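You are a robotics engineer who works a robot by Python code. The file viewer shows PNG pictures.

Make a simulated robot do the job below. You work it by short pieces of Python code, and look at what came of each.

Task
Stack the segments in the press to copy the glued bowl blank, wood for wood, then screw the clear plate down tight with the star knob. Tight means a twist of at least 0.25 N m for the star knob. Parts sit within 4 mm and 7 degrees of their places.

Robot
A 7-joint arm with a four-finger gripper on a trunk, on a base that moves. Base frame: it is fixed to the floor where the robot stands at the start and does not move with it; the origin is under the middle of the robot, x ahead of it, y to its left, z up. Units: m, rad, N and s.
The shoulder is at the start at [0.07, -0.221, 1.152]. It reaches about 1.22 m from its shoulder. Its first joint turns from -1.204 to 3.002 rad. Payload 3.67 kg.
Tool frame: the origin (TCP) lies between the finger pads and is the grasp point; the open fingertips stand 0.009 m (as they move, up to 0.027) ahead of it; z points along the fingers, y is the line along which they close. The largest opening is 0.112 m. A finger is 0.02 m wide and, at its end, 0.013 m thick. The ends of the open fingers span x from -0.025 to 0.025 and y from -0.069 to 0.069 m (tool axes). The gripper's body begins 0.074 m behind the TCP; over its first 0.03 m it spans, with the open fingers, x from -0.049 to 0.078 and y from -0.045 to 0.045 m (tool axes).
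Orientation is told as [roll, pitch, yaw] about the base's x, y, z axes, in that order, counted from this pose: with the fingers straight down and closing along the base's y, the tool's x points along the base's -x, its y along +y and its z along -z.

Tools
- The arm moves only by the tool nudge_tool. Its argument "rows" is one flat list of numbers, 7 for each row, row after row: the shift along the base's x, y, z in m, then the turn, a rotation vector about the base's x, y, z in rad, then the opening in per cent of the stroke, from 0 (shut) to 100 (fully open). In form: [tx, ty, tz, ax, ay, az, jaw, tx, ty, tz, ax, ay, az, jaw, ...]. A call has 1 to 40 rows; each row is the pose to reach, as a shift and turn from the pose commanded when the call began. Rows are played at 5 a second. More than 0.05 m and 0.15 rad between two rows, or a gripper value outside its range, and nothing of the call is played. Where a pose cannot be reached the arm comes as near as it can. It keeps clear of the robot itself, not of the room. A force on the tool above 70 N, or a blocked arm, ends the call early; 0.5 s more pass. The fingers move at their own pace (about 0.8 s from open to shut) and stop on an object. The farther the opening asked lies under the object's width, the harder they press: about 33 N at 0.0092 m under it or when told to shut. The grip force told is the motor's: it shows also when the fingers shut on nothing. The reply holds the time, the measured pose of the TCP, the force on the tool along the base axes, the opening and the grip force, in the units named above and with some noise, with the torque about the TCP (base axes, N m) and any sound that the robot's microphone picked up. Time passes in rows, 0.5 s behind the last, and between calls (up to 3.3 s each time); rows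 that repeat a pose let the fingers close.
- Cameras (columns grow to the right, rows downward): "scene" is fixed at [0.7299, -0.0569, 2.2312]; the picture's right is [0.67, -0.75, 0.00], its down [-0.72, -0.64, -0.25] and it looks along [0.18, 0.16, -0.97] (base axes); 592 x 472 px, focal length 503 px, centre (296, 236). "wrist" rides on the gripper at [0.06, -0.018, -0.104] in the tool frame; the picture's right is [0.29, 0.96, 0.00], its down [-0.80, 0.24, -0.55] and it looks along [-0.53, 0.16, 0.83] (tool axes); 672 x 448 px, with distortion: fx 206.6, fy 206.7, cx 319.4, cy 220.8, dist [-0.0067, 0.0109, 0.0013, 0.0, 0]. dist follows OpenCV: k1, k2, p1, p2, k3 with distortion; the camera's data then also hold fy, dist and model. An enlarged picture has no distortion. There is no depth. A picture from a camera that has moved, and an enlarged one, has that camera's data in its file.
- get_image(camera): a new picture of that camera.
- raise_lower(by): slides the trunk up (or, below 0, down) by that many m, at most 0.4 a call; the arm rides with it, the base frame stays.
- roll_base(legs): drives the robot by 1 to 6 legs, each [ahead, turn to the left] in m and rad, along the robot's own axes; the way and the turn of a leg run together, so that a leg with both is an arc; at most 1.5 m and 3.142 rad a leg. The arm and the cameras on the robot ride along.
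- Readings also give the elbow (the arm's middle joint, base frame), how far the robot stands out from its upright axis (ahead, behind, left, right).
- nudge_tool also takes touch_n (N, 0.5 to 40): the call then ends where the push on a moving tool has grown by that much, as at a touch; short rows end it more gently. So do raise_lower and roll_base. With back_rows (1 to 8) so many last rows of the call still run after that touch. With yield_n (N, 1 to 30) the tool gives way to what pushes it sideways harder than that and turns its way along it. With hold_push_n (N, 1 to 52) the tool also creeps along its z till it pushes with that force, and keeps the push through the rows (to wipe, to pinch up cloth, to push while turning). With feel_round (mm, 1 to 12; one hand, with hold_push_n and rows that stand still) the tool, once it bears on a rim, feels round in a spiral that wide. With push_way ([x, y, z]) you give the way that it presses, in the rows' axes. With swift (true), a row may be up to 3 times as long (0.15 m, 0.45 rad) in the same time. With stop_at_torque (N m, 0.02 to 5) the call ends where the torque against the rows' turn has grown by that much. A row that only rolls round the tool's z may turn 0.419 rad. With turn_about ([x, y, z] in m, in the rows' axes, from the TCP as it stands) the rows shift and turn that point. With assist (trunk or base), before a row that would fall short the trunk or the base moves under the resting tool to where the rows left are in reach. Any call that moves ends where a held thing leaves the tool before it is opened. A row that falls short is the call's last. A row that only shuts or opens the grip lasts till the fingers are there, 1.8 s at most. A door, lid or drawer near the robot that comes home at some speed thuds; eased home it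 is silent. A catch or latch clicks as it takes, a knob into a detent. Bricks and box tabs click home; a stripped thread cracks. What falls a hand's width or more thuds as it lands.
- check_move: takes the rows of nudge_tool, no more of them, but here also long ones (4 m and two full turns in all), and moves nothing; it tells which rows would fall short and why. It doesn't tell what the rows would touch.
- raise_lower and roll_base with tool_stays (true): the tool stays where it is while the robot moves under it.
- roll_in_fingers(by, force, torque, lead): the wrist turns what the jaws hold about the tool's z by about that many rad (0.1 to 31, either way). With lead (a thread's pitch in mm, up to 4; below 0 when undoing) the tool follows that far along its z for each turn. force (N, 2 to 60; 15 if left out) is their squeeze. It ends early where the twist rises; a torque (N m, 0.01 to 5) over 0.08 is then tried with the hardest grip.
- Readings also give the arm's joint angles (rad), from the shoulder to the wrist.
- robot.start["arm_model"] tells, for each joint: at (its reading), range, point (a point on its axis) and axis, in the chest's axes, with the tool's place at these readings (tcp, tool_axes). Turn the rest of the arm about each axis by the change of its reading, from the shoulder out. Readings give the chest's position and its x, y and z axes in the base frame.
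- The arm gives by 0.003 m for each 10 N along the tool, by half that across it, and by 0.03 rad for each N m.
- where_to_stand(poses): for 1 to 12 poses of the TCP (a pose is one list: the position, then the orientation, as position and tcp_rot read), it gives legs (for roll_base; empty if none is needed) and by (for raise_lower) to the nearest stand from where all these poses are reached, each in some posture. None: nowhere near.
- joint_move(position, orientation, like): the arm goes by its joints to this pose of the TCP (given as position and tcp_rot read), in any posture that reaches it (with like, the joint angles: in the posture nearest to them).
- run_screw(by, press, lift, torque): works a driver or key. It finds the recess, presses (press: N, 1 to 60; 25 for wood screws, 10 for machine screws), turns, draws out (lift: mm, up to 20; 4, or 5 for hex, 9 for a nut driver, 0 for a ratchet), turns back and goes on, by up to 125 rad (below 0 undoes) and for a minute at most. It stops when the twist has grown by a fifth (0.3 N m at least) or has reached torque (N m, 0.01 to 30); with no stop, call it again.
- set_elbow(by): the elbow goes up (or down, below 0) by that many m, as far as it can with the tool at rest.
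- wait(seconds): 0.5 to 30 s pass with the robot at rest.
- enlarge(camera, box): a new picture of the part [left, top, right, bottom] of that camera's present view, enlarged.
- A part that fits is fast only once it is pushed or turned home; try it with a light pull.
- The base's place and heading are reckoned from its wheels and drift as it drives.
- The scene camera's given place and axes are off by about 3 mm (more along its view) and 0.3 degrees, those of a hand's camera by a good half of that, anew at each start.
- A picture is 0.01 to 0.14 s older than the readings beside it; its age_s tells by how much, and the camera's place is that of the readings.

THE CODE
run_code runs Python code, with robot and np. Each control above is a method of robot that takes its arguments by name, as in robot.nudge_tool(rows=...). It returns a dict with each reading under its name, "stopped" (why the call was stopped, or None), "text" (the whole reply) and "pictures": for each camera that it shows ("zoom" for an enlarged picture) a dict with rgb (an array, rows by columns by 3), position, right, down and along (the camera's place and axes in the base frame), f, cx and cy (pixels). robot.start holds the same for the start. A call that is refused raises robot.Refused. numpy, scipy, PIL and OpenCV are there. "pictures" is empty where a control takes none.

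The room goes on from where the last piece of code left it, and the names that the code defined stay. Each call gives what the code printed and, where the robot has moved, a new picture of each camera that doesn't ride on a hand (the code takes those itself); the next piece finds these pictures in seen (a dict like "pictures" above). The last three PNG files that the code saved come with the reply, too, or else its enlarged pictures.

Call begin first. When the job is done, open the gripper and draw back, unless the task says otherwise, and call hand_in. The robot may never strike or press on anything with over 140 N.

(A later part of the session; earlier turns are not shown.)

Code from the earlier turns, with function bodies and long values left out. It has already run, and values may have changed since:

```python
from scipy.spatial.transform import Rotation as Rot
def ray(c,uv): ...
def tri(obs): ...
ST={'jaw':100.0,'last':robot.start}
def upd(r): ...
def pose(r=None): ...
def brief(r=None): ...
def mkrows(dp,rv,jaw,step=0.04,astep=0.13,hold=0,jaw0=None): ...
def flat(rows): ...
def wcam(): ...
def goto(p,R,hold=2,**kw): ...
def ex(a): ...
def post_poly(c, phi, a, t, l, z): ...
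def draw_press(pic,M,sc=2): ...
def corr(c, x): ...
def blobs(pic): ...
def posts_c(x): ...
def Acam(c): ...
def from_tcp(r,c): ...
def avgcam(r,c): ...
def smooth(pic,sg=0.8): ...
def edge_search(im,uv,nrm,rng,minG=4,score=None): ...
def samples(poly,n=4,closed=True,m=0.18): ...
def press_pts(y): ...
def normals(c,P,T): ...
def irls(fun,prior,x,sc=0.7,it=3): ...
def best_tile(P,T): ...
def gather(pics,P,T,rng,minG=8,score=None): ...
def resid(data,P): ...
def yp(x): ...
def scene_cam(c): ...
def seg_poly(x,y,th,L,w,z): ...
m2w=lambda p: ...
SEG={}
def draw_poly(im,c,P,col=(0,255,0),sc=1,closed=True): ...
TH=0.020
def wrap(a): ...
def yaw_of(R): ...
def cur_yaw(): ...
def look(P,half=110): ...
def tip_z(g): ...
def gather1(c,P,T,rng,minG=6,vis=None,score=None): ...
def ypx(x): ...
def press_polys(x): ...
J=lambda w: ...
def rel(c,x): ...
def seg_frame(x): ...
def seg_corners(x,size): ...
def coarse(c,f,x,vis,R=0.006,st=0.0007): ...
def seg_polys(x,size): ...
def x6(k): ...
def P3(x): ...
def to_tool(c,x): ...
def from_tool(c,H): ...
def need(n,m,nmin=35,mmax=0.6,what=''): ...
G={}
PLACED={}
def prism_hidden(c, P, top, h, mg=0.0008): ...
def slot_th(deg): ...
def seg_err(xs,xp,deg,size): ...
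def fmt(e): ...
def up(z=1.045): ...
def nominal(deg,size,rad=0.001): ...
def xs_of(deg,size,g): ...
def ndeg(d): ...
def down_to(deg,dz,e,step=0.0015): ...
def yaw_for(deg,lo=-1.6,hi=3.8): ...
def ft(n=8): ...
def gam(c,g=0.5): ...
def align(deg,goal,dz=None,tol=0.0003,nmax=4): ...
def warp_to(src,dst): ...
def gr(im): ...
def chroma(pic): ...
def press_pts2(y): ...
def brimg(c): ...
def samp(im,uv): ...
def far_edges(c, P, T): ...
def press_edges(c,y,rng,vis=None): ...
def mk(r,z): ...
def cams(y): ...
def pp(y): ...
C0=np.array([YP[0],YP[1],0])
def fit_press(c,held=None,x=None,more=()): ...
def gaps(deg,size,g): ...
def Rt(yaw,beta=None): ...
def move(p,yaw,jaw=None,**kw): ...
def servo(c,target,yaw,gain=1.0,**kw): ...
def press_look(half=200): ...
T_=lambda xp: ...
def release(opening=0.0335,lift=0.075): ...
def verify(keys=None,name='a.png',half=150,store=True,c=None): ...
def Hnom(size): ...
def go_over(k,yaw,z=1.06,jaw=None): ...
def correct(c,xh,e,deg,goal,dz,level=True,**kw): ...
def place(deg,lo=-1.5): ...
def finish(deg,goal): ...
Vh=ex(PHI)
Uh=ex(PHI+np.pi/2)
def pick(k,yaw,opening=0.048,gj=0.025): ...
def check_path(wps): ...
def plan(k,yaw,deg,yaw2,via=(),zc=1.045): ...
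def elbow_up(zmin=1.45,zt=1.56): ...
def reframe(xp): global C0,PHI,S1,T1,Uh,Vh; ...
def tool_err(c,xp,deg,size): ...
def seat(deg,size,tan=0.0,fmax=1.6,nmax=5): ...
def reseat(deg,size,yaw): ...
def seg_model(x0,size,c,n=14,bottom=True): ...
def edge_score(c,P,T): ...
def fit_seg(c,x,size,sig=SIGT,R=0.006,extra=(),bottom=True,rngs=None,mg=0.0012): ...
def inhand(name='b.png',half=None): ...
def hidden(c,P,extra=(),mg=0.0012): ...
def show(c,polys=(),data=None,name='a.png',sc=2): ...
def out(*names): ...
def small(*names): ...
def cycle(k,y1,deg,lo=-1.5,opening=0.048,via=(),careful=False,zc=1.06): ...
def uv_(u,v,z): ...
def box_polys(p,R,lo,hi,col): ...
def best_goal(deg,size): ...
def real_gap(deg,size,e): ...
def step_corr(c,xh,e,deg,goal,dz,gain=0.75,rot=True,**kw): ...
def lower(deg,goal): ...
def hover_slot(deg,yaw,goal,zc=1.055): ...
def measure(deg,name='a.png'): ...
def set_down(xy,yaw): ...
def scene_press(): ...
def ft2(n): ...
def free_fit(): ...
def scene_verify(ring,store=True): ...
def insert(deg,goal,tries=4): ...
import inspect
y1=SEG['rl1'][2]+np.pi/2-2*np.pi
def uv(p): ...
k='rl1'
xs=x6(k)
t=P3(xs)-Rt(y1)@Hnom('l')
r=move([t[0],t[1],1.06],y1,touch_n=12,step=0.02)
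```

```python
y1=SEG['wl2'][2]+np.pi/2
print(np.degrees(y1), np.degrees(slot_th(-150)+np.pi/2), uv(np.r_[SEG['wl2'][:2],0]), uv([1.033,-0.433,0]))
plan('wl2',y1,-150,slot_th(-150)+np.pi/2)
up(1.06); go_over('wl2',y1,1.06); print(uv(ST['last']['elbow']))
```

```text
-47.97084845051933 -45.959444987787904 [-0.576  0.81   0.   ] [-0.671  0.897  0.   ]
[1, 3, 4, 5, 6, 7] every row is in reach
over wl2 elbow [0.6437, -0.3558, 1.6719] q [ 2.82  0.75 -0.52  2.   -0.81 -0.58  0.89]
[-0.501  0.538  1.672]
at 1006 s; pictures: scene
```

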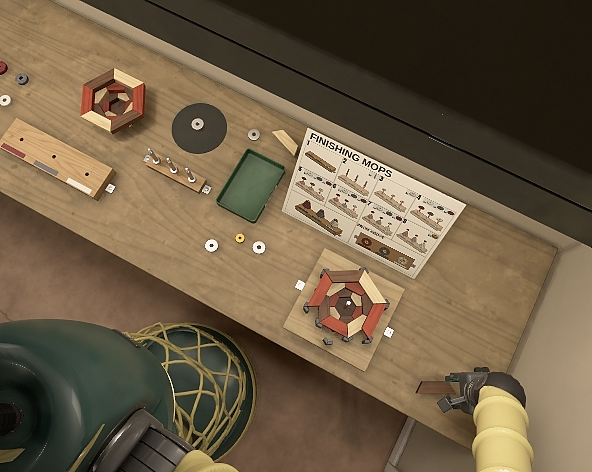

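```python
cycle('wl2',y1,-150)
```

```text
over wl2 elbow [0.6436, -0.3489, 1.6767] q [ 2.81  0.75 -0.53  2.   -0.82 -0.57  0.9 ]
t 1009.1 p [0.9238, -0.3608, 0.9388] rot [0.0, 0.006, -0.839] F [-0.4, 0.3, -0.2] T [-0.02, 0.06, 0.04] w 0.0476 g 0.0 q [2.53, 0.82, -0.44, 1.95, -0.88, -0.39, 0.96] stop None
elbow [0.7201, -0.3611, 1.5977]
hover [ 0.9228 -0.362   0.8601 -2.409 ] 65 0.4 off [ 1.1  0.3 62.7]
low [ 0.924  -0.3622  0.8596 -2.4084] 62 0.33 off [-0.7  0.1 19.5]
down [ 0.9235 -0.3623  0.8596 -2.4129] 64 0.23 off [-0.2 -0.1  1.3]
down2 [ 0.9234 -0.3623  0.8597 -2.4128] 63 0.25 off [-0.2 -0.   1.3]
t 1014.7 p [0.9241, -0.3617, 0.8756] rot [0.001, -0.002, -0.837] F [0.6, -0.2, 0.2] T [0.04, -0.01, -0.05] w 0.0298 g 16.5 q [2.36, 0.83, -0.37, 1.9, -0.92, -0.3, 1.01] stop None
H0 [-0.  -0.6 17.3]
hand [-0.4 -0.5 17.1] [-0.   -0.05  0.03] 48 0.28
elbow [0.6429, -0.351, 1.6736]
goal [ 0.4 -0.3] -0.1 gaps [1.2 1.1 1.1 1.6 0.9 1.  0.2 0.3]
elbow [0.742, -0.1452, 1.738]
hand [-0.4 -0.5 17. ] [-0.   -0.09 -0.  ] 50 0.39
   [-0.8 0.7 36.6 0.0|48]   [0.0 -0.7 31.3 0.0|44]   [0.4 0.6 27.9 0.0|48]   [0.5 -0.1 24.7 0.0|44]   [0.1 -0.5 22.8 0.0|48]  gap 0.91
   [0.3 -0.3 20.9 0.0|48]   [0.2 -0.6 19.1 0.0|48]   [0.5 -0.6 17.8 0.0|45]   [0.5 -0.4 16.1 0.0|45]   [0.5 -0.5 14.1 0.1|49]   [0.8 -1.2 12.7 0.0|44]   [-0.1 -0.3 11.0 0.0|48]   [0.1 -0.5 9.0 -0.0|48]   [-0.0 0.1 3.1 0.0|48][-0.13, -0.01, -0.55]
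   [0.8 -0.2 3.5 0.0|44]   [1.2 -0.1 0.6 -0.0|44]   [1.3 -0.2 0.7 0.0|44]    seat f=-0.0
   [1.6 -0.5 0.5 0.0|44]    seat f=2.2
t 1042.9 p [0.866, -0.0994, 0.9472] rot [0.003, 0.002, -0.803] F [2.3, 1.0, 0.6] T [-0.01, -0.05, 0.01] w 0.0298 g 16.5 q [2.32, 0.25, -0.26, 2.33, -0.71, 0.04, 1.31] stop None
released 0.0345 [0.48, -0.02, 0.21]
t 1047.3 p [0.8662, -0.0999, 1.0241] rot [-0.005, 0.002, -0.804] F [0.9, 0.3, -0.2] T [-0.04, -0.01, -0.01] w 0.0345 g 0.0 q [2.52, 0.3, -0.26, 2.37, -0.7, -0.14, 1.27] stop None
press [-1.3  1.  -2.2  0.2] 45 0.08
  (2, 90) rl2 rad 1.7 tan 0.5 dz -0.0 mm, 0.2 deg [14, 14, 14, 0] 0.21
  (2, 30) wl1 rad 1.9 tan 2.2 dz -0.0 mm, 0.1 deg [12, 14, 13, 0] 0.16
  (2, -30) ml2 rad 1.4 tan -0.4 dz 0.0 mm, 0.4 deg [0, 0, 0, 0] 9
  (2, -90) rl1 rad 1.5 tan 0.1 dz -0.0 mm, 0.3 deg [8, 0, 4, 14] 0.14
  (2, -150) wl2 rad 1.3 tan -1.0 dz -0.0 mm, -0.6 deg [9, 0, 14, 14] 0.39
at 1047 s; pictures: scene, m.png
```

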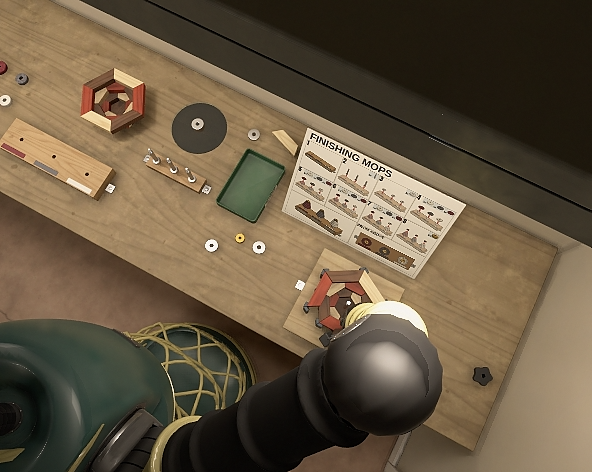

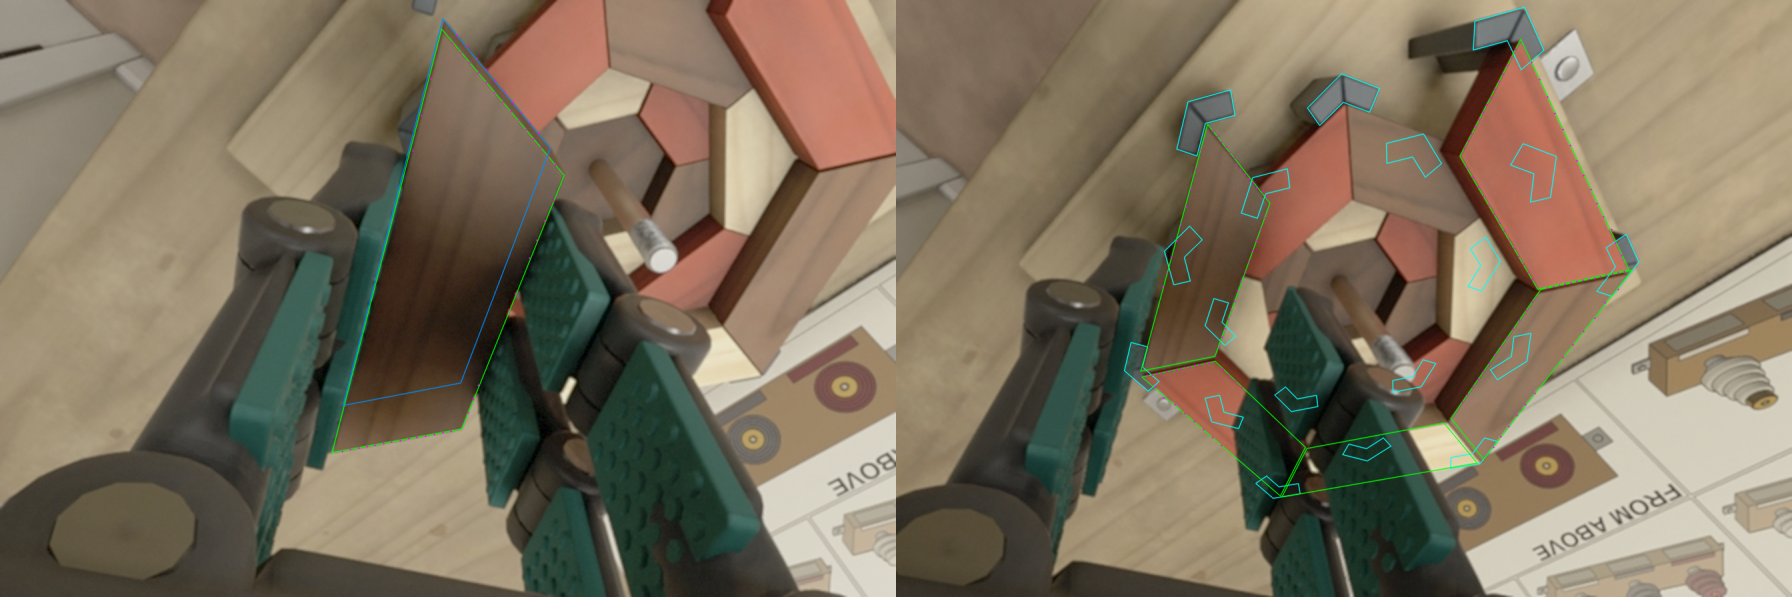

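```python
y1=SEG['ml1'][2]+np.pi/2-2*np.pi
print(np.degrees(y1), np.degrees(slot_th(150)+np.pi/2-2*np.pi), uv(np.r_[SEG['ml1'][:2],0]), uv([0.97,0.42,1.06]))
plan('ml1',y1,150,slot_th(150)+np.pi/2-2*np.pi,via=[([0.97,0.42,1.06],-1.7)])
```

```text
-96.9504646074962 -105.95944498778789 [0.099 1.24  0.   ] [0.172 1.043 1.06 ]
[1, 2, 3, 4, 5, 6, 7] every row is in reach
at 1047 s; pictures: scene
```

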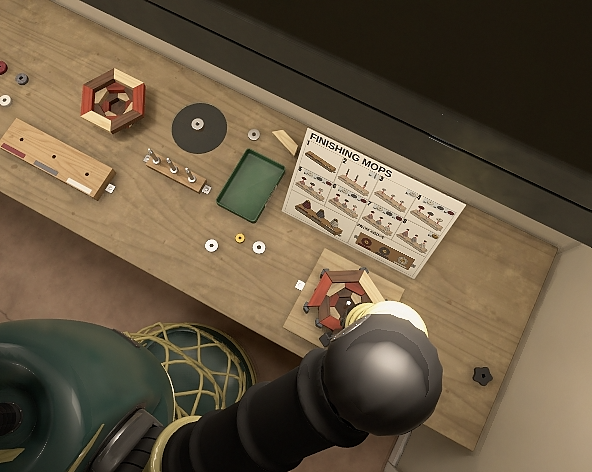

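```python
fit_press_posts=fit_press
def ring3_pts(c,held=None):
    Ps=[];Ts=[];V=[]
    for key,(nm,xs) in PLACED.items():
        if key[0]!=2: continue
        P,T=seg_model(xs,'l',c,bottom=False)(xs); use=np.ones(56,bool)
        nb=[(2,ndeg(key[1]+60*s)) in PLACED for s in(1,-1)]
        use[14:28]=False; use[42:56]=False
        Ps.append(P);Ts.append(T);V.append(use)
    return np.vstack(Ps),np.vstack(Ts),np.concatenate(V)
def fit_press(c,held=None,x=None,more=()):
    x=np.zeros(4) if x is None else x
    sc=max(1,c['f']/530)
    P,T=press_pts2(ypx(x)); vis=~hidden(c,P)
    for nm,xs in PLACED.values(): vis&=~prism_hidden(c,P,seg_corners(xs,nm[1])[0],TH,0.0003)
    Q0,U,v2=ring3_pts(c); v2=v2&~hidden(c,Q0)
    if held is not None:
        top=seg_corners(held,G['size'])[0]+[0,0,0.0015]
        vis&=~prism_hidden(c,P,top,TH+0.0015,0.0005); v2&=~prism_hidden(c,Q0,top,TH+0.0015,0.002)
    cc=np.r_[C0[:2],0]
    Qf=lambda x:cc+(Q0-cc)@Rot.from_rotvec([0,0,x[2]]).as_matrix().T+[x[0],x[1],x[3]]
    for rng in [8,5,3,2.5]:
        data=[press_edges(c,ypx(x),rng*sc,vis)]; d2=gather1(c,Qf(x),U,rng*sc,2.5,v2)
        x,rr=irls(lambda x:np.r_[resid(data,press_pts2(ypx(x))[0]),0.7*resid(d2,Qf(x))]/sc/0.4,lambda x:x/np.array([.002,.002,.002,.001]),x,sc=1.0,it=2)
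    return x,len(rr),np.median(np.abs(rr))*0.4,data+d2
print(C0)
y2=slot_th(150)+np.pi/2-2*np.pi
up(1.05); t=P3(nominal(150,'l'))-Rt(y2)@Hnom('l'); move([t[0],t[1],1.05],y2); elbow_up(); move([t[0],t[1],1.02],y2)
print(ST['last']['elbow'],np.round(ST['last']['joint angles'],2))
c=look(C0+[0,0,0.89],190)
print(fit_press_posts(c)[:3]); print(fit_press(c)[:3])
c,E=verify([k for k in PLACED if k[0]==2],c=c,store=False); out('a.png')
for k in PLACED:
    if k[0]==2: print(k,fmt(seg_err(PLACED[k][1],np.zeros(4),k[1],'l')))
```

```text
[ 0.9217 -0.0498  0.    ]
[0.7885, -0.0273, 1.7206] [ 2.48  0.13 -0.16  2.42 -0.04 -0.04  1.84]
(array([-0.0009,  0.0006, -0.0012,  0.0003]), 41, np.float64(0.08384110786029231))
(array([-0.001 ,  0.0003, -0.0024,  0.0009]), 137, np.float64(0.22897140958397866))
press [-1.   0.3 -2.4  0.9] 137 0.23
  (2, 90) rl2 rad 1.6 tan 0.4 dz -0.0 mm, 0.2 deg [14, 14, 14, 0] 0.26
  (2, 30) wl1 rad 1.7 tan 2.0 dz -0.0 mm, 0.2 deg [14, 14, 14, 2] 0.29
  (2, -30) ml2 rad 1.5 tan 1.1 dz 0.0 mm, 0.2 deg [14, 14, 13, 0] 0.1
  (2, -90) rl1 rad 1.4 tan -0.1 dz 0.0 mm, -0.0 deg [0, 0, 0, 0] 9
  (2, -150) wl2 rad 1.2 tan -0.7 dz -0.0 mm, 0.2 deg [9, 0, 5, 13] 0.15
(2, 90) rad 1.7 tan 0.5 dz 0.0 mm, 0.2 deg
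(2, 30) rad 1.9 tan 2.2 dz 0.0 mm, 0.1 deg
(2, -30) rad 1.4 tan -0.5 dz 0.0 mm, 0.3 deg
(2, -90) rad 1.4 tan -0.2 dz 0.0 mm, -0.2 deg
(2, -150) rad 1.3 tan -1.0 dz 0.0 mm, -0.6 deg
at 1052 s; pictures: scene, a.png
```

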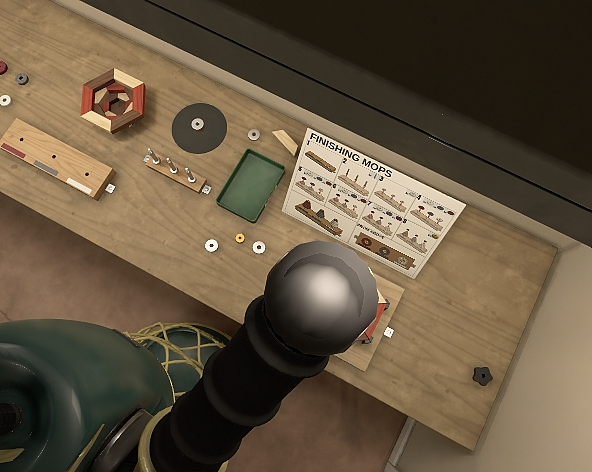

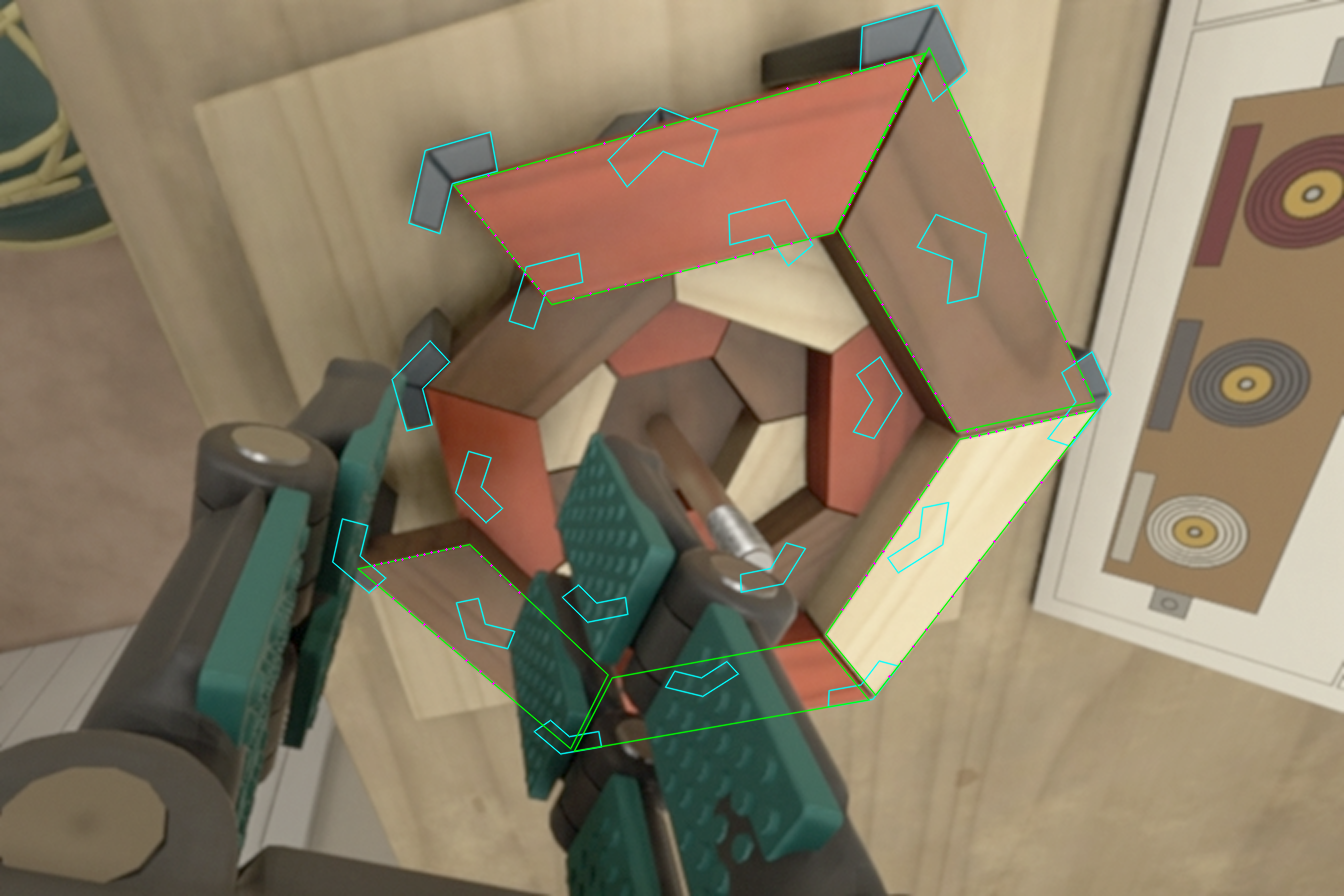

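```python
PLACED[(2,-150)]=('wl2',xs_of(-150,'l',(0.00125,-0.0008,0.0)))
PLACED[(2,90)]=('rl2',xs_of(90,'l',(0.00155,0.0005,np.radians(0.15))))
PLACED[(2,30)]=('wl1',xs_of(30,'l',(0.0016,0.0,np.radians(0.1))))
PLACED[(2,-30)]=('ml2',xs_of(-30,'l',(0.00145,0.0,np.radians(0.2))))
best_goal(150,'l')
up(1.06); move([0.97,0.42,1.06],y1); print(uv(ST['last']['elbow']),np.round(ST['last']['joint angles'],2))
k='ml1'; xs=x6(k); t=P3(xs)-Rt(y1)@Hnom('l')
r=move(np.r_[t[:2],1.06]-Vh*0.08+Uh*0.03,y1,touch_n=12,step=0.02); print(r['stopped'],uv(ST['last']['elbow']),uv(pose()[0]),np.round(ST['last']['joint angles'],2))
```

```text
goal [ 0.9 -0.2] -0.0 gaps [0.6 0.6 0.9 1.2 0.5 0.5 0.5 0.6]
[0.009 0.807 1.667] [ 2.37 -0.28  0.47  1.79 -0.26 -0.56  2.59]
None [-0.038  0.857  1.621] [0.129 1.16  1.06 ] [ 2.23 -0.2   0.39  1.52 -0.29 -0.72  2.47]
at 1062 s; pictures: scene
```

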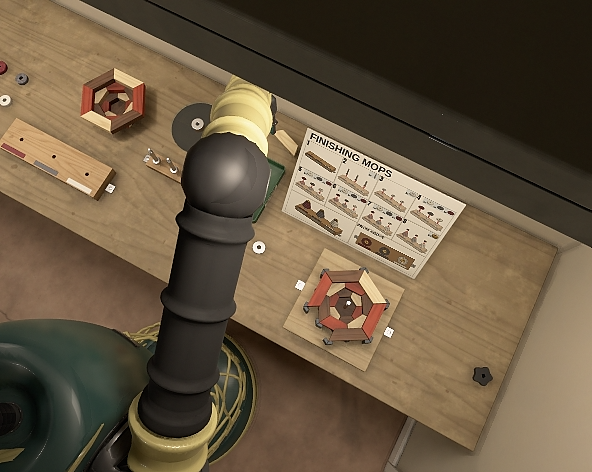

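```python
r=robot.get_image(camera='wrist'); im=r['pictures']['wrist']['rgb']
from PIL import Image
Image.fromarray(im).resize((1344,896),Image.LANCZOS).save('w.png')
r=robot.enlarge(camera='scene',box=[200,40,360,200]); Image.fromarray(r['pictures']['zoom']['rgb']).save('s.png')
```

```text
at 1062 s; pictures: w.png, s.png
```

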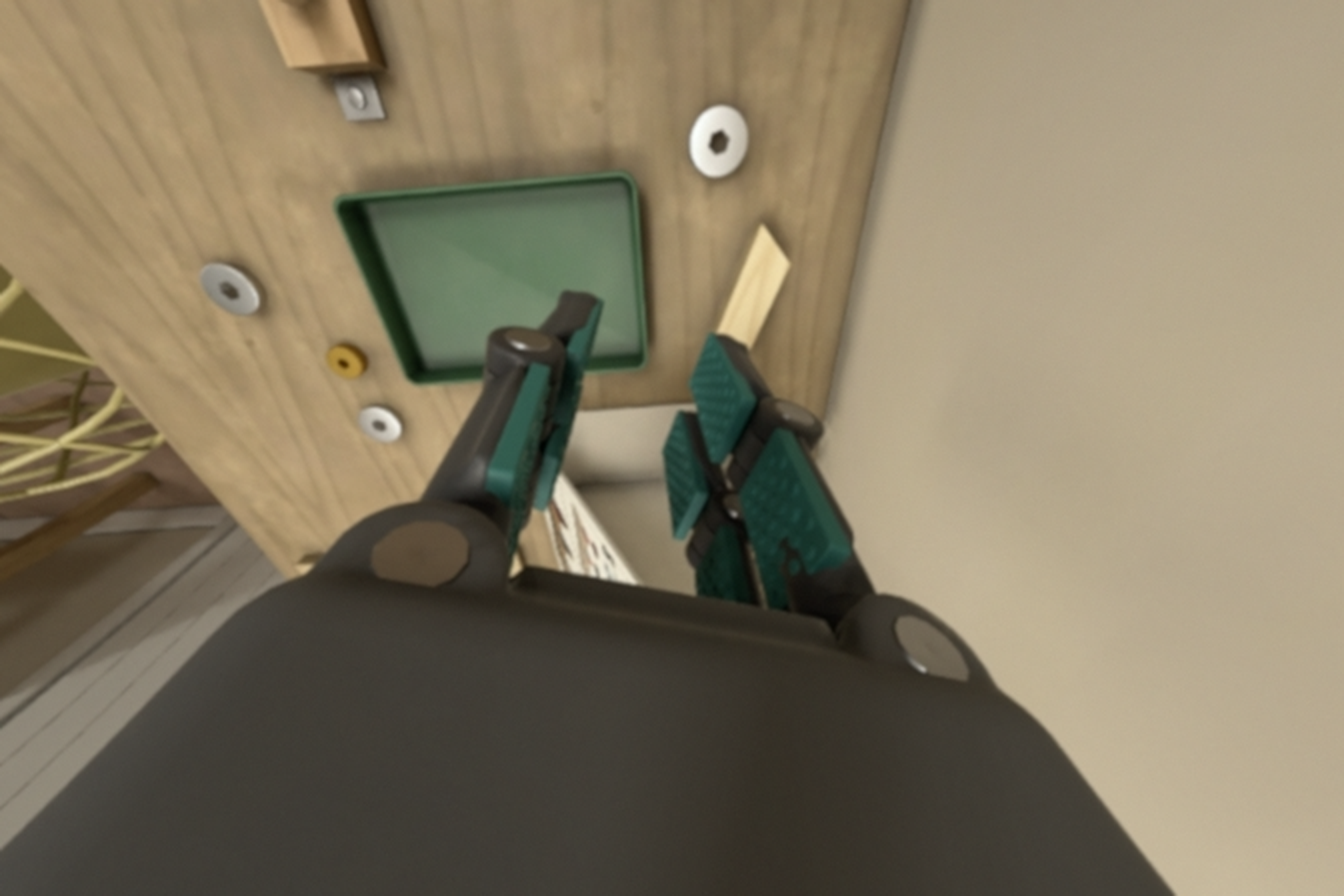

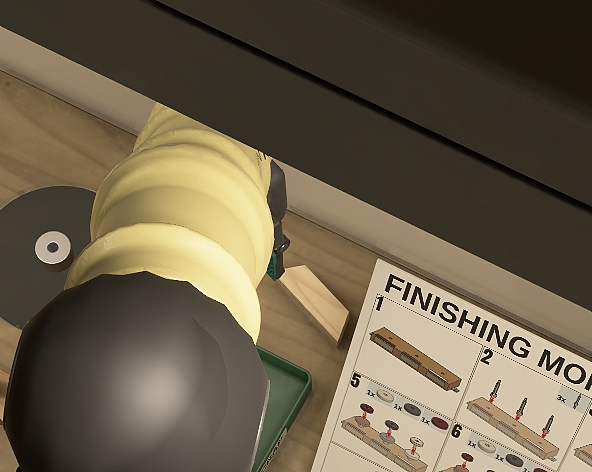

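```python
move(uv_(0.17,1.04,1.06),y1); print(uv(ST['last']['elbow']))
move(uv_(0.25,0.88,1.10),y1); print(uv(ST['last']['elbow']),np.round(ST['last']['joint angles'],2))
print(robot.start['arm_model'])
rows=mkrows([0,0,0.05],-Uh*1.1,ST['jaw'],0.04,0.13,2)
print(robot.check_move(rows=flat(rows))['text'])
print(Rot.from_rotvec(-Uh*1.1).apply([0,0,-1]))
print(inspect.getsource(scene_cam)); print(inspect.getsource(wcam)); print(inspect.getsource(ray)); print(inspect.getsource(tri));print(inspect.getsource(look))
```

```text
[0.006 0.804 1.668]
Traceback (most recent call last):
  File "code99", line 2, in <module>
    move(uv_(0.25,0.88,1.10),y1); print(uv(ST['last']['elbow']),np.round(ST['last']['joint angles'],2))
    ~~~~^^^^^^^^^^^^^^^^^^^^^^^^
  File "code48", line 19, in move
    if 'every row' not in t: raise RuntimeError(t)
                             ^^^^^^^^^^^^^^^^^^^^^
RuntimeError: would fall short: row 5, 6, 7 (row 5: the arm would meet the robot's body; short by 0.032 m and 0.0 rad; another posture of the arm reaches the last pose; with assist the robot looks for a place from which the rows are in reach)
at 1064 s; pictures: scene
```

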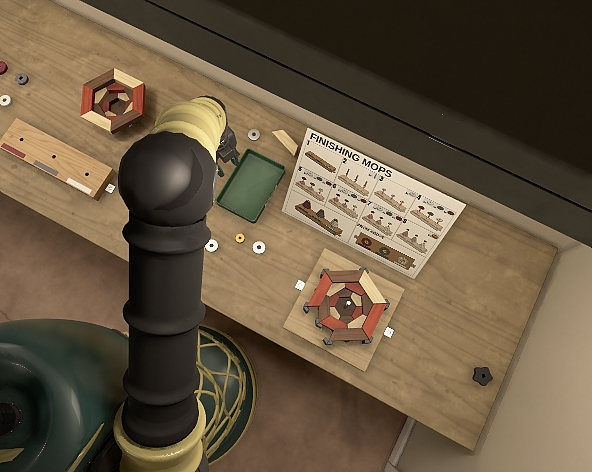

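```python
print(Rot.from_rotvec(-Uh*1.1).apply([0,0,-1]),Vh)
rows=mkrows([0,0,0.05],-Uh*1.1,ST['jaw'],0.04,0.13,2)
t=robot.check_move(rows=flat(rows))['text']; print(t)
print(robot.start['arm_model'])
```

```text
[ 0.8646  0.2162 -0.4536] [0.9701 0.2426 0.    ]
would fall short: row 2, 3, 4, 5, 6, 7, 8, 9, 10, 11 (row 2: the arm would meet the robot's body; short by 0.003 m and 0.07 rad; another posture of the arm reaches the last pose; with assist the robot looks for a place from which the rows are in reach)
{'at': [2.8304, -0.02601, 0.41591, 1.86855, -0.122, -0.9807, 0.47298], 'range': [[-1.15192, 2.96706], [-0.40143, 2.56563], [-2.56563, 2.56563], [0.03491, 2.51327], [-2.86234, 2.86234], [-2.00713, 2.00713], [-3.00197, 3.00197]], 'point': [[0.0698, -0.136, 0.0001], [0.0698, -0.2213, 0.0001], [0.1176, -0.2172, 0.1486], [0.2607, -0.1929, 0.4844], [0.3943, -0.1295, 0.4291], [0.6357, -0.006, 0.2474], [0.6357, -0.006, 0.1924]], 'axis': [[0.0, -1.0, 0.0002], [0.952, -0.0001, -0.3061], [0.306, 0.0262, 0.9517], [-0.3919, 0.9145, 0.1008], [0.7397, 0.3784, -0.5565], [0.4556, -0.8902, 0.0003], [0.0001, -0.0002, -1.0]], 'slides': [False, False, False, False, False, False, False], 'tcp': [0.6358, -0.0061, 0.0259], 'tool_axes': [[-1.0, 0.0, -0.0001], [0.0, 1.0, -0.0002], [0.0001, -0.0002, -1.0]]}
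at 1064 s; pictures: scene
```

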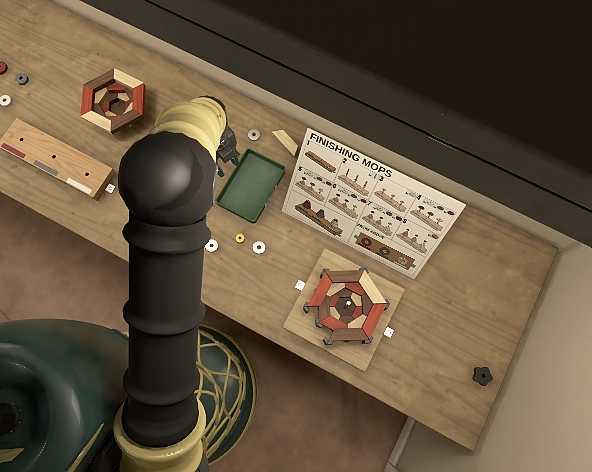

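```python
move(uv_(0.10,0.98,1.08),y1); move(uv_(-0.25,0.95,1.12),y1); print(uv(ST['last']['elbow']),np.round(ST['last']['joint angles'],2))
rows=mkrows(Vh*0.08+[0,0,0.10],-Uh*1.1,ST['jaw'],0.04,0.13,2)
t=robot.check_move(rows=flat(rows))['text']; print(t)
if 'every row' in t:
    r=upd(robot.nudge_tool(rows=flat(rows))); brief(); print(uv(r['elbow']))
    wA=wcam(); Image.fromarray(wA['rgb']).resize((1344,896),Image.LANCZOS).save('w.png')
```

```text
[-0.287  0.694  1.746] [ 2.61  0.29  0.    2.14 -0.53 -0.51  2.17]
every row is in reach
t 1070.8 p [1.0611, 0.0081, 1.2185] rot [1.071, 0.323, -1.496] F [-0.8, 0.5, 0.6] T [0.0, -0.01, 0.01] w 0.0345 g 0.1 q [2.65, 0.03, -0.23, 2.4, -0.42, 0.89, 2.14] stop None
[-0.165  0.701  1.772]
at 1071 s; pictures: scene, w.png
```

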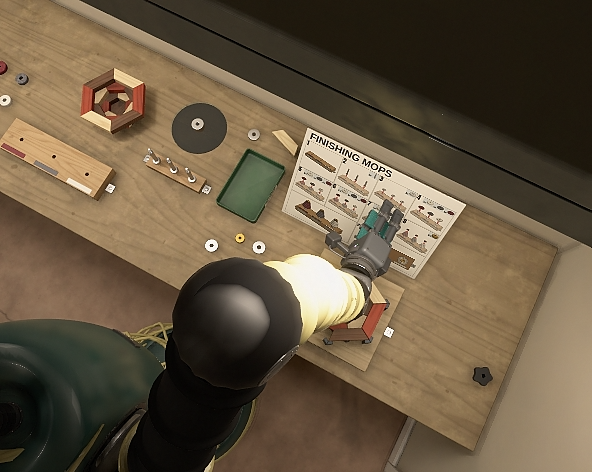

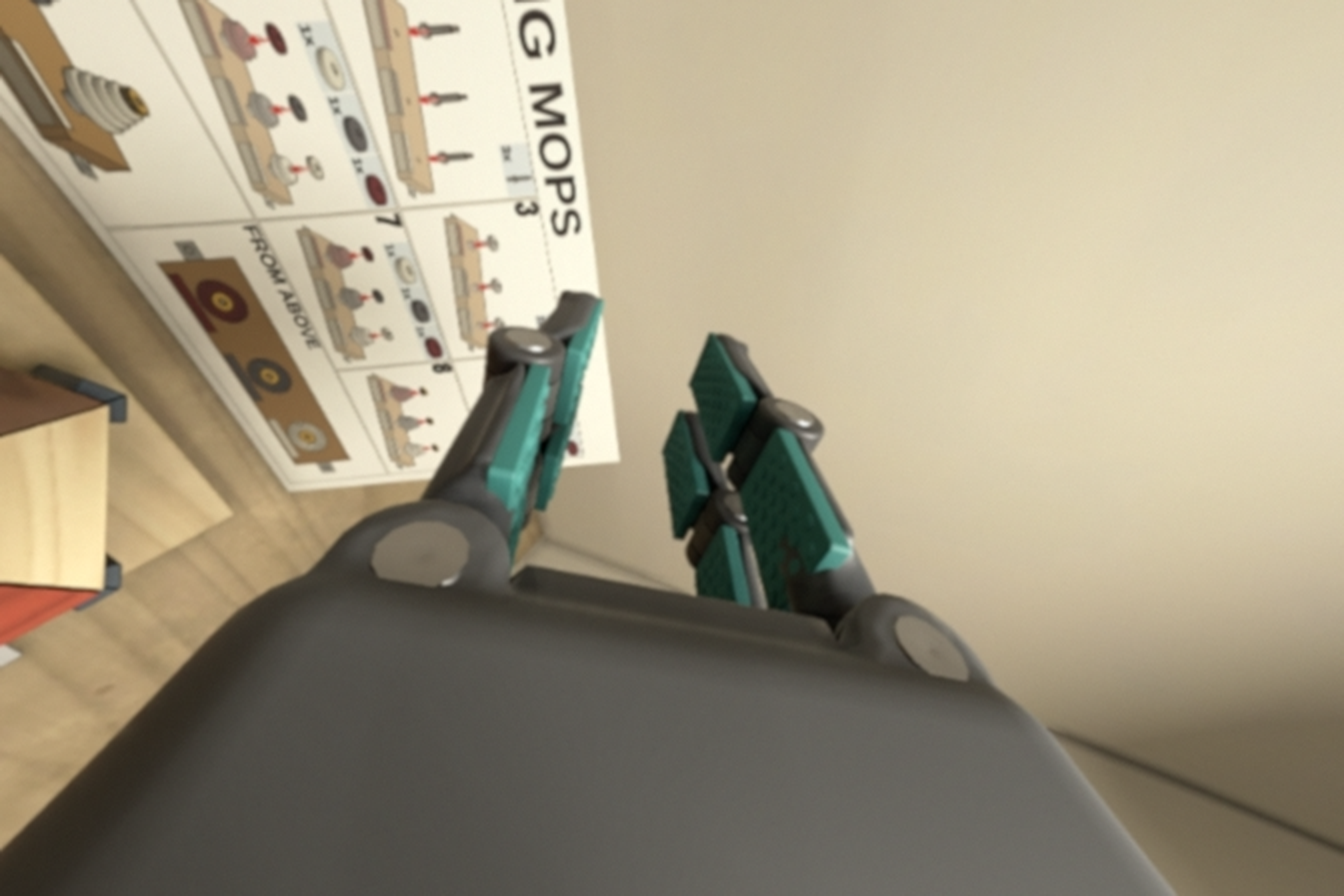

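```python
sc_=scene_cam(seen['scene'])
for px in [(280,93),(100,8),(500,205)]:
    d=ray(sc_,px)[0]; o=sc_['position']; print([tuple(uv(o+d*((v-o@Vh)/(d@Vh)))[1:]) for v in(1.0,1.1,1.2,1.325)])
d=ray(wA,(670,100))[0]; o=np.array(wA['position']); print([tuple(uv(o+d*((v-o@Vh)/(d@Vh)))) for v in(1.0,1.1,1.2,1.325)])
rows=mkrows(-Vh*0.0+[0,0,0.03],-Uh*0.6,ST['jaw'],0.04,0.13,2)
t=robot.check_move(rows=flat(rows))['text']; print(t)
if 'every row' in t:
    r=upd(robot.nudge_tool(rows=flat(rows))); brief(); print(uv(r['elbow']))
    wB=wcam(); Image.fromarray(wB['rgb']).resize((1344,896),Image.LANCZOS).save('w.png')
```

```text
[(np.float64(1.0), np.float64(1.602)), (np.float64(1.1), np.float64(1.4)), (np.float64(1.2), np.float64(1.198)), (np.float64(1.325), np.float64(0.945))]
[(np.float64(1.0), np.float64(1.596)), (np.float64(1.1), np.float64(1.392)), (np.float64(1.2), np.float64(1.188)), (np.float64(1.325), np.float64(0.933))]
[(np.float64(1.0), np.float64(1.587)), (np.float64(1.1), np.float64(1.38)), (np.float64(1.2), np.float64(1.173)), (np.float64(1.325), np.float64(0.915))]
[(np.float64(-0.194), np.float64(1.0), np.float64(1.301)), (np.float64(-0.206), np.float64(1.1), np.float64(1.352)), (np.float64(-0.218), np.float64(1.2), np.float64(1.404)), (np.float64(-0.233), np.float64(1.325), np.float64(1.468))]
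every row is in reach
t 1072.6 p [1.0596, 0.0089, 1.2496] rot [1.708, 0.361, -1.277] F [-1.2, -0.4, -1.2] T [0.02, 0.01, -0.02] w 0.0345 g 0.0 q [2.44, 0.14, -0.18, 2.42, -0.32, 1.7, 1.95] stop None
[-0.229  0.776  1.7  ]
at 1073 s; pictures: scene, w.png
```

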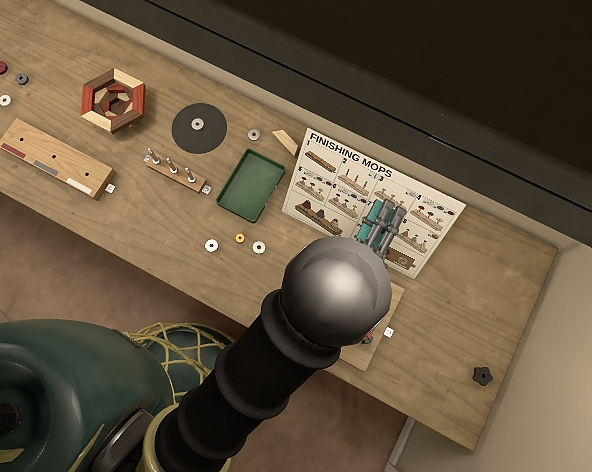

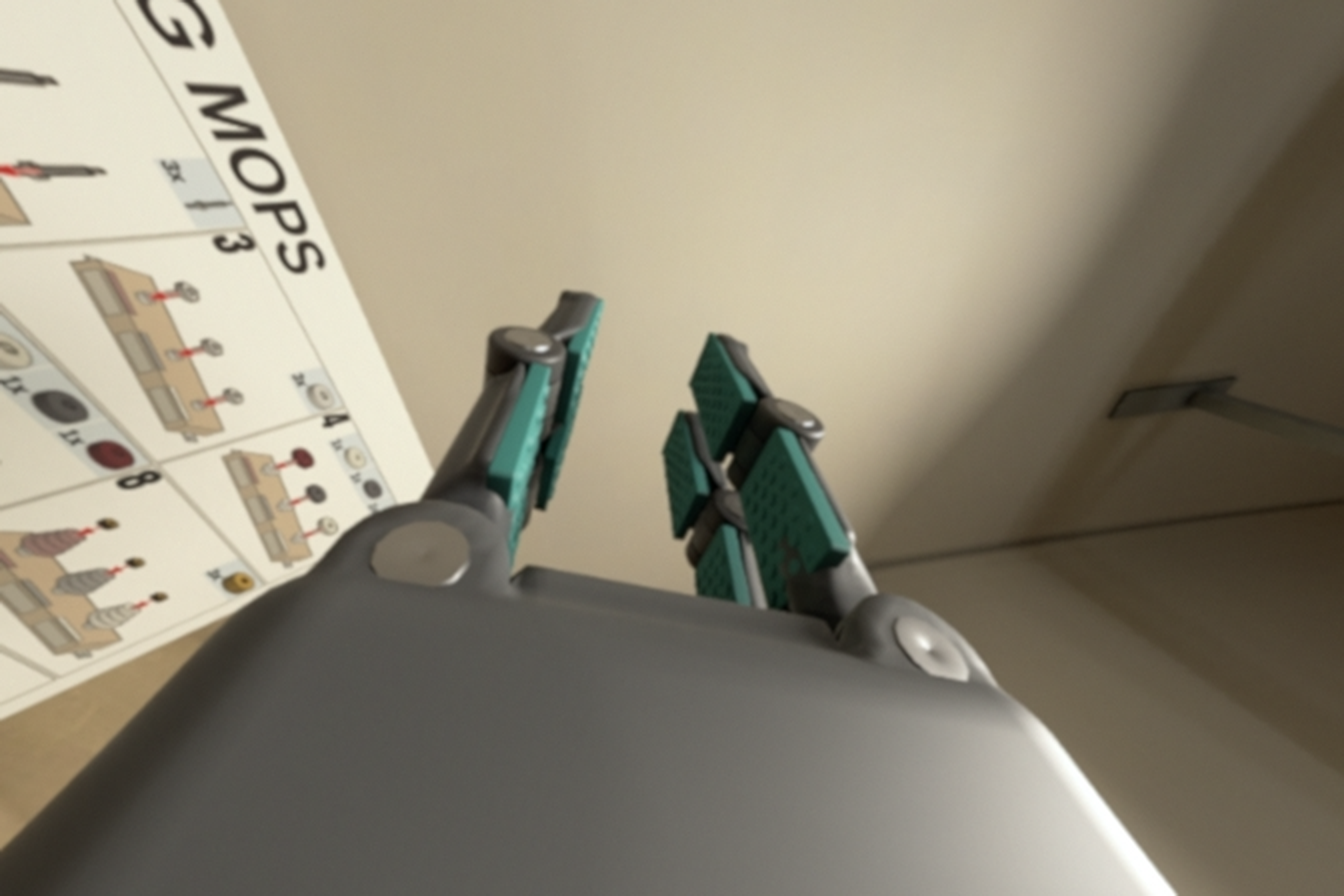

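```python
o=np.array(wB['position']); print(uv(o))
for px in [(556,205),(617,192),(671,218),(671,100),(671,5)]:
    d=ray(wB,px)[0]; print(px,[list(map(float,uv(o+d*((v-o@Vh)/(d@Vh))))) for v in(1.0,1.05,1.1,1.2,1.325)])
rows=mkrows(-Vh*0.03+[0,0,-0.03],Uh*0.6,ST['jaw'],0.04,0.13,2); print(robot.check_move(rows=flat(rows))['text']); r=upd(robot.nudge_tool(rows=flat(rows)))
rows=mkrows(-Vh*0.05+[0,0,-0.10],Uh*1.1,ST['jaw'],0.04,0.13,2); print(robot.check_move(rows=flat(rows))['text']); r=upd(robot.nudge_tool(rows=flat(rows))); brief(); print(uv(r['elbow']),cur_yaw())
```

```text
[-0.187  0.927  1.24 ]
(556, 205) [[-0.245, 1.0, 1.36], [-0.284, 1.05, 1.443], [-0.323, 1.1, 1.526], [-0.402, 1.2, 1.691], [-0.501, 1.325, 1.898]]
(617, 192) [[-0.242, 1.0, 1.388], [-0.279, 1.05, 1.489], [-0.316, 1.1, 1.591], [-0.391, 1.2, 1.794], [-0.485, 1.325, 2.048]]
(671, 218) [[-0.263, 1.0, 1.432], [-0.315, 1.05, 1.564], [-0.367, 1.1, 1.696], [-0.472, 1.2, 1.959], [-0.602, 1.325, 2.289]]
(671, 100) [[-0.204, 1.0, 1.375], [-0.216, 1.05, 1.468], [-0.227, 1.1, 1.561], [-0.25, 1.2, 1.747], [-0.279, 1.325, 1.98]]
(671, 5) [[-0.179, 1.0, 1.349], [-0.174, 1.05, 1.425], [-0.168, 1.1, 1.5], [-0.157, 1.2, 1.651], [-0.144, 1.325, 1.839]]
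every row is in reach
every row is in reach
t 1077.2 p [0.9836, -0.0109, 1.1202] rot [-0.001, 0.006, -1.692] F [0.3, -0.5, 0.0] T [-0.01, 0.04, 0.0] w 0.0345 g 0.1 q [2.61, 0.34, 0.02, 2.14, -0.61, -0.53, 2.23] stop None
[-0.311  0.688  1.737] -1.6919940000340001
at 1077 s; pictures: scene
```

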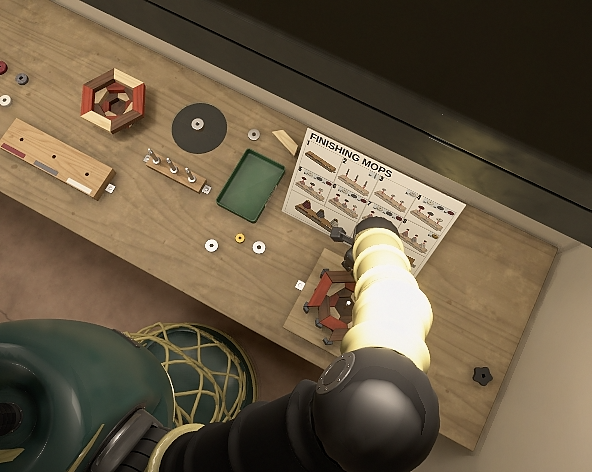

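```python
move(uv_(0.10,0.98,1.08),y1); move(uv_(0.16,1.06,1.06),y1); print(uv(ST['last']['elbow']),np.round(ST['last']['joint angles'],2))
k='ml1'; xs=x6(k); t=P3(xs)-Rt(y1)@Hnom('l')
r=move(np.r_[t[:2],1.02]-Vh*0.08+Uh*0.03,y1); print(uv(ST['last']['elbow']))
r=move(np.r_[t[:2],0.99],y1,touch_n=10,step=0.02); print(r['stopped'],r['force'],uv(ST['last']['elbow']),uv(pose()[0]),np.round(ST['last']['joint angles'],2))
assert not r['stopped']
G['careful']=True
try:
    pick(k,y1,0.048)
finally:
    G['careful']=False; small('a.png','b.png')
print(uv(ST['last']['elbow']))
```

```text
[-0.012  0.818  1.658] [ 2.34 -0.24  0.47  1.76 -0.33 -0.6   2.61]
[-0.042  0.873  1.59 ]
None [0.5, -0.7, 0.5] [-0.062  0.907  1.523] [0.098 1.241 0.989] [ 2.01 -0.17  0.37  1.26 -0.38 -0.79  2.41]
t 1090.8 p [1.1787, 0.3968, 0.9413] rot [0.003, 0.003, -1.693] F [-0.6, 0.4, 0.1] T [0.0, -0.03, -0.01] w 0.0485 g 0.2 q [1.95, -0.18, 0.35, 1.23, -0.39, -0.76, 2.43] stop None
elbow [0.9052, 0.1708, 1.4891]
hover [1.179  0.3978 0.86   3.0193] 56 0.14 off [-0.6 -1.2 65.8]
low [1.1791 0.3983 0.8596 3.0186] 56 0.26 off [-0.1 -0.8 17.1]
down [1.1784 0.3985 0.8594 3.0192] 61 0.35 off [ 0.1 -0.4 -0.1]
t 1096.0 p [1.178, 0.4, 0.875] rot [-0.001, 0.001, -1.691] F [-0.7, -0.3, 0.6] T [0.0, 0.02, 0.0] w 0.03 g 16.5 q [1.84, -0.2, 0.33, 1.16, -0.41, -0.72, 2.44] stop None
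H0 [ 0.4 -0.6 15.9]
hand [ 0.2 -0.5 15.8] [-0.   -0.05 -0.02] 55 0.3
[-0.053  0.923  1.474]
at 1098 s; pictures: scene, m.png
```

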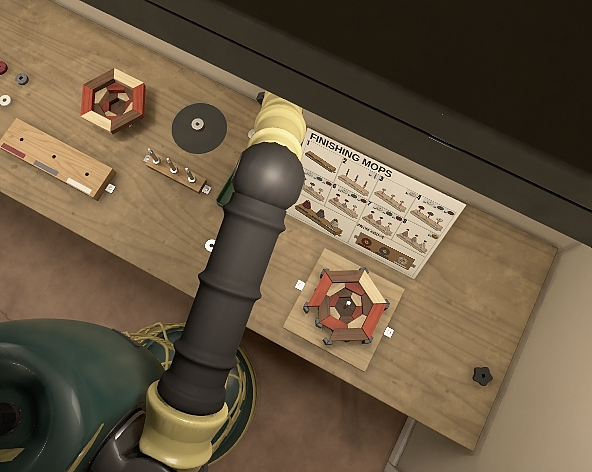

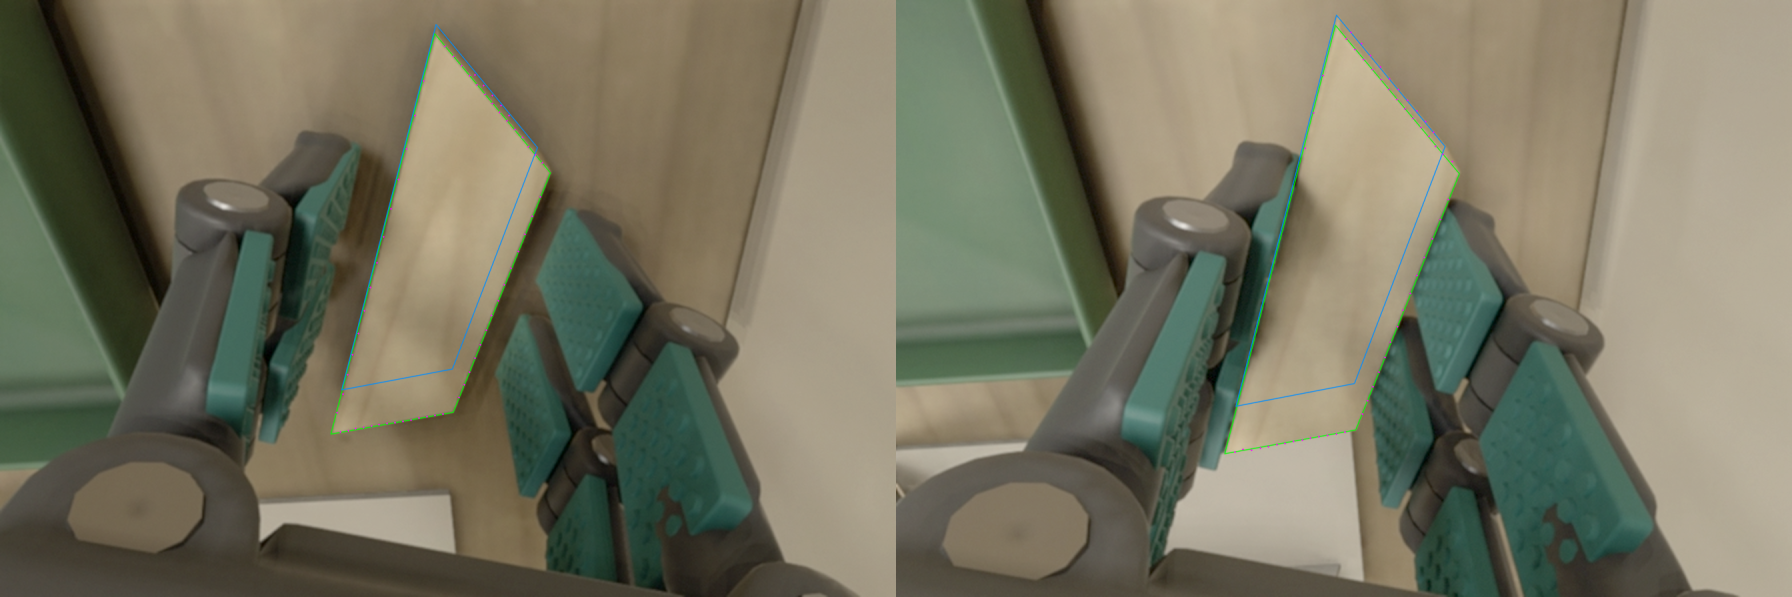

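```python
up(0.99); move(uv_(0.13,1.16,1.02),y1); move(uv_(0.13,1.04,1.06),y1); move(uv_(0.05,0.93,1.06),y1); print(uv(ST['last']['elbow']))
try:
    goal=best_goal(150,'l'); hover_slot(150,yaw_for(150,-2.2,4.1)+goal[2],goal)
    c,xh,xp,e=measure(150); print(xp)
finally: out('a.png')
```

```text
[-0.056  0.769  1.724]
goal [ 0.9 -0.2] -0.0 gaps [0.6 0.6 0.9 1.2 0.5 0.5 0.5 0.6]
elbow [0.7526, -0.0625, 1.7484]
hand [ 0.4 -0.5 15.8] [ 0.   -0.1   0.01] 54 0.24
   [0.4 -0.9 36.2 0.2|114]   [1.2 -1.0 31.3 -0.3|114][-0.0007 -0.0001 -0.0016 -0.0004]
at 1111 s; pictures: scene, a.png
```

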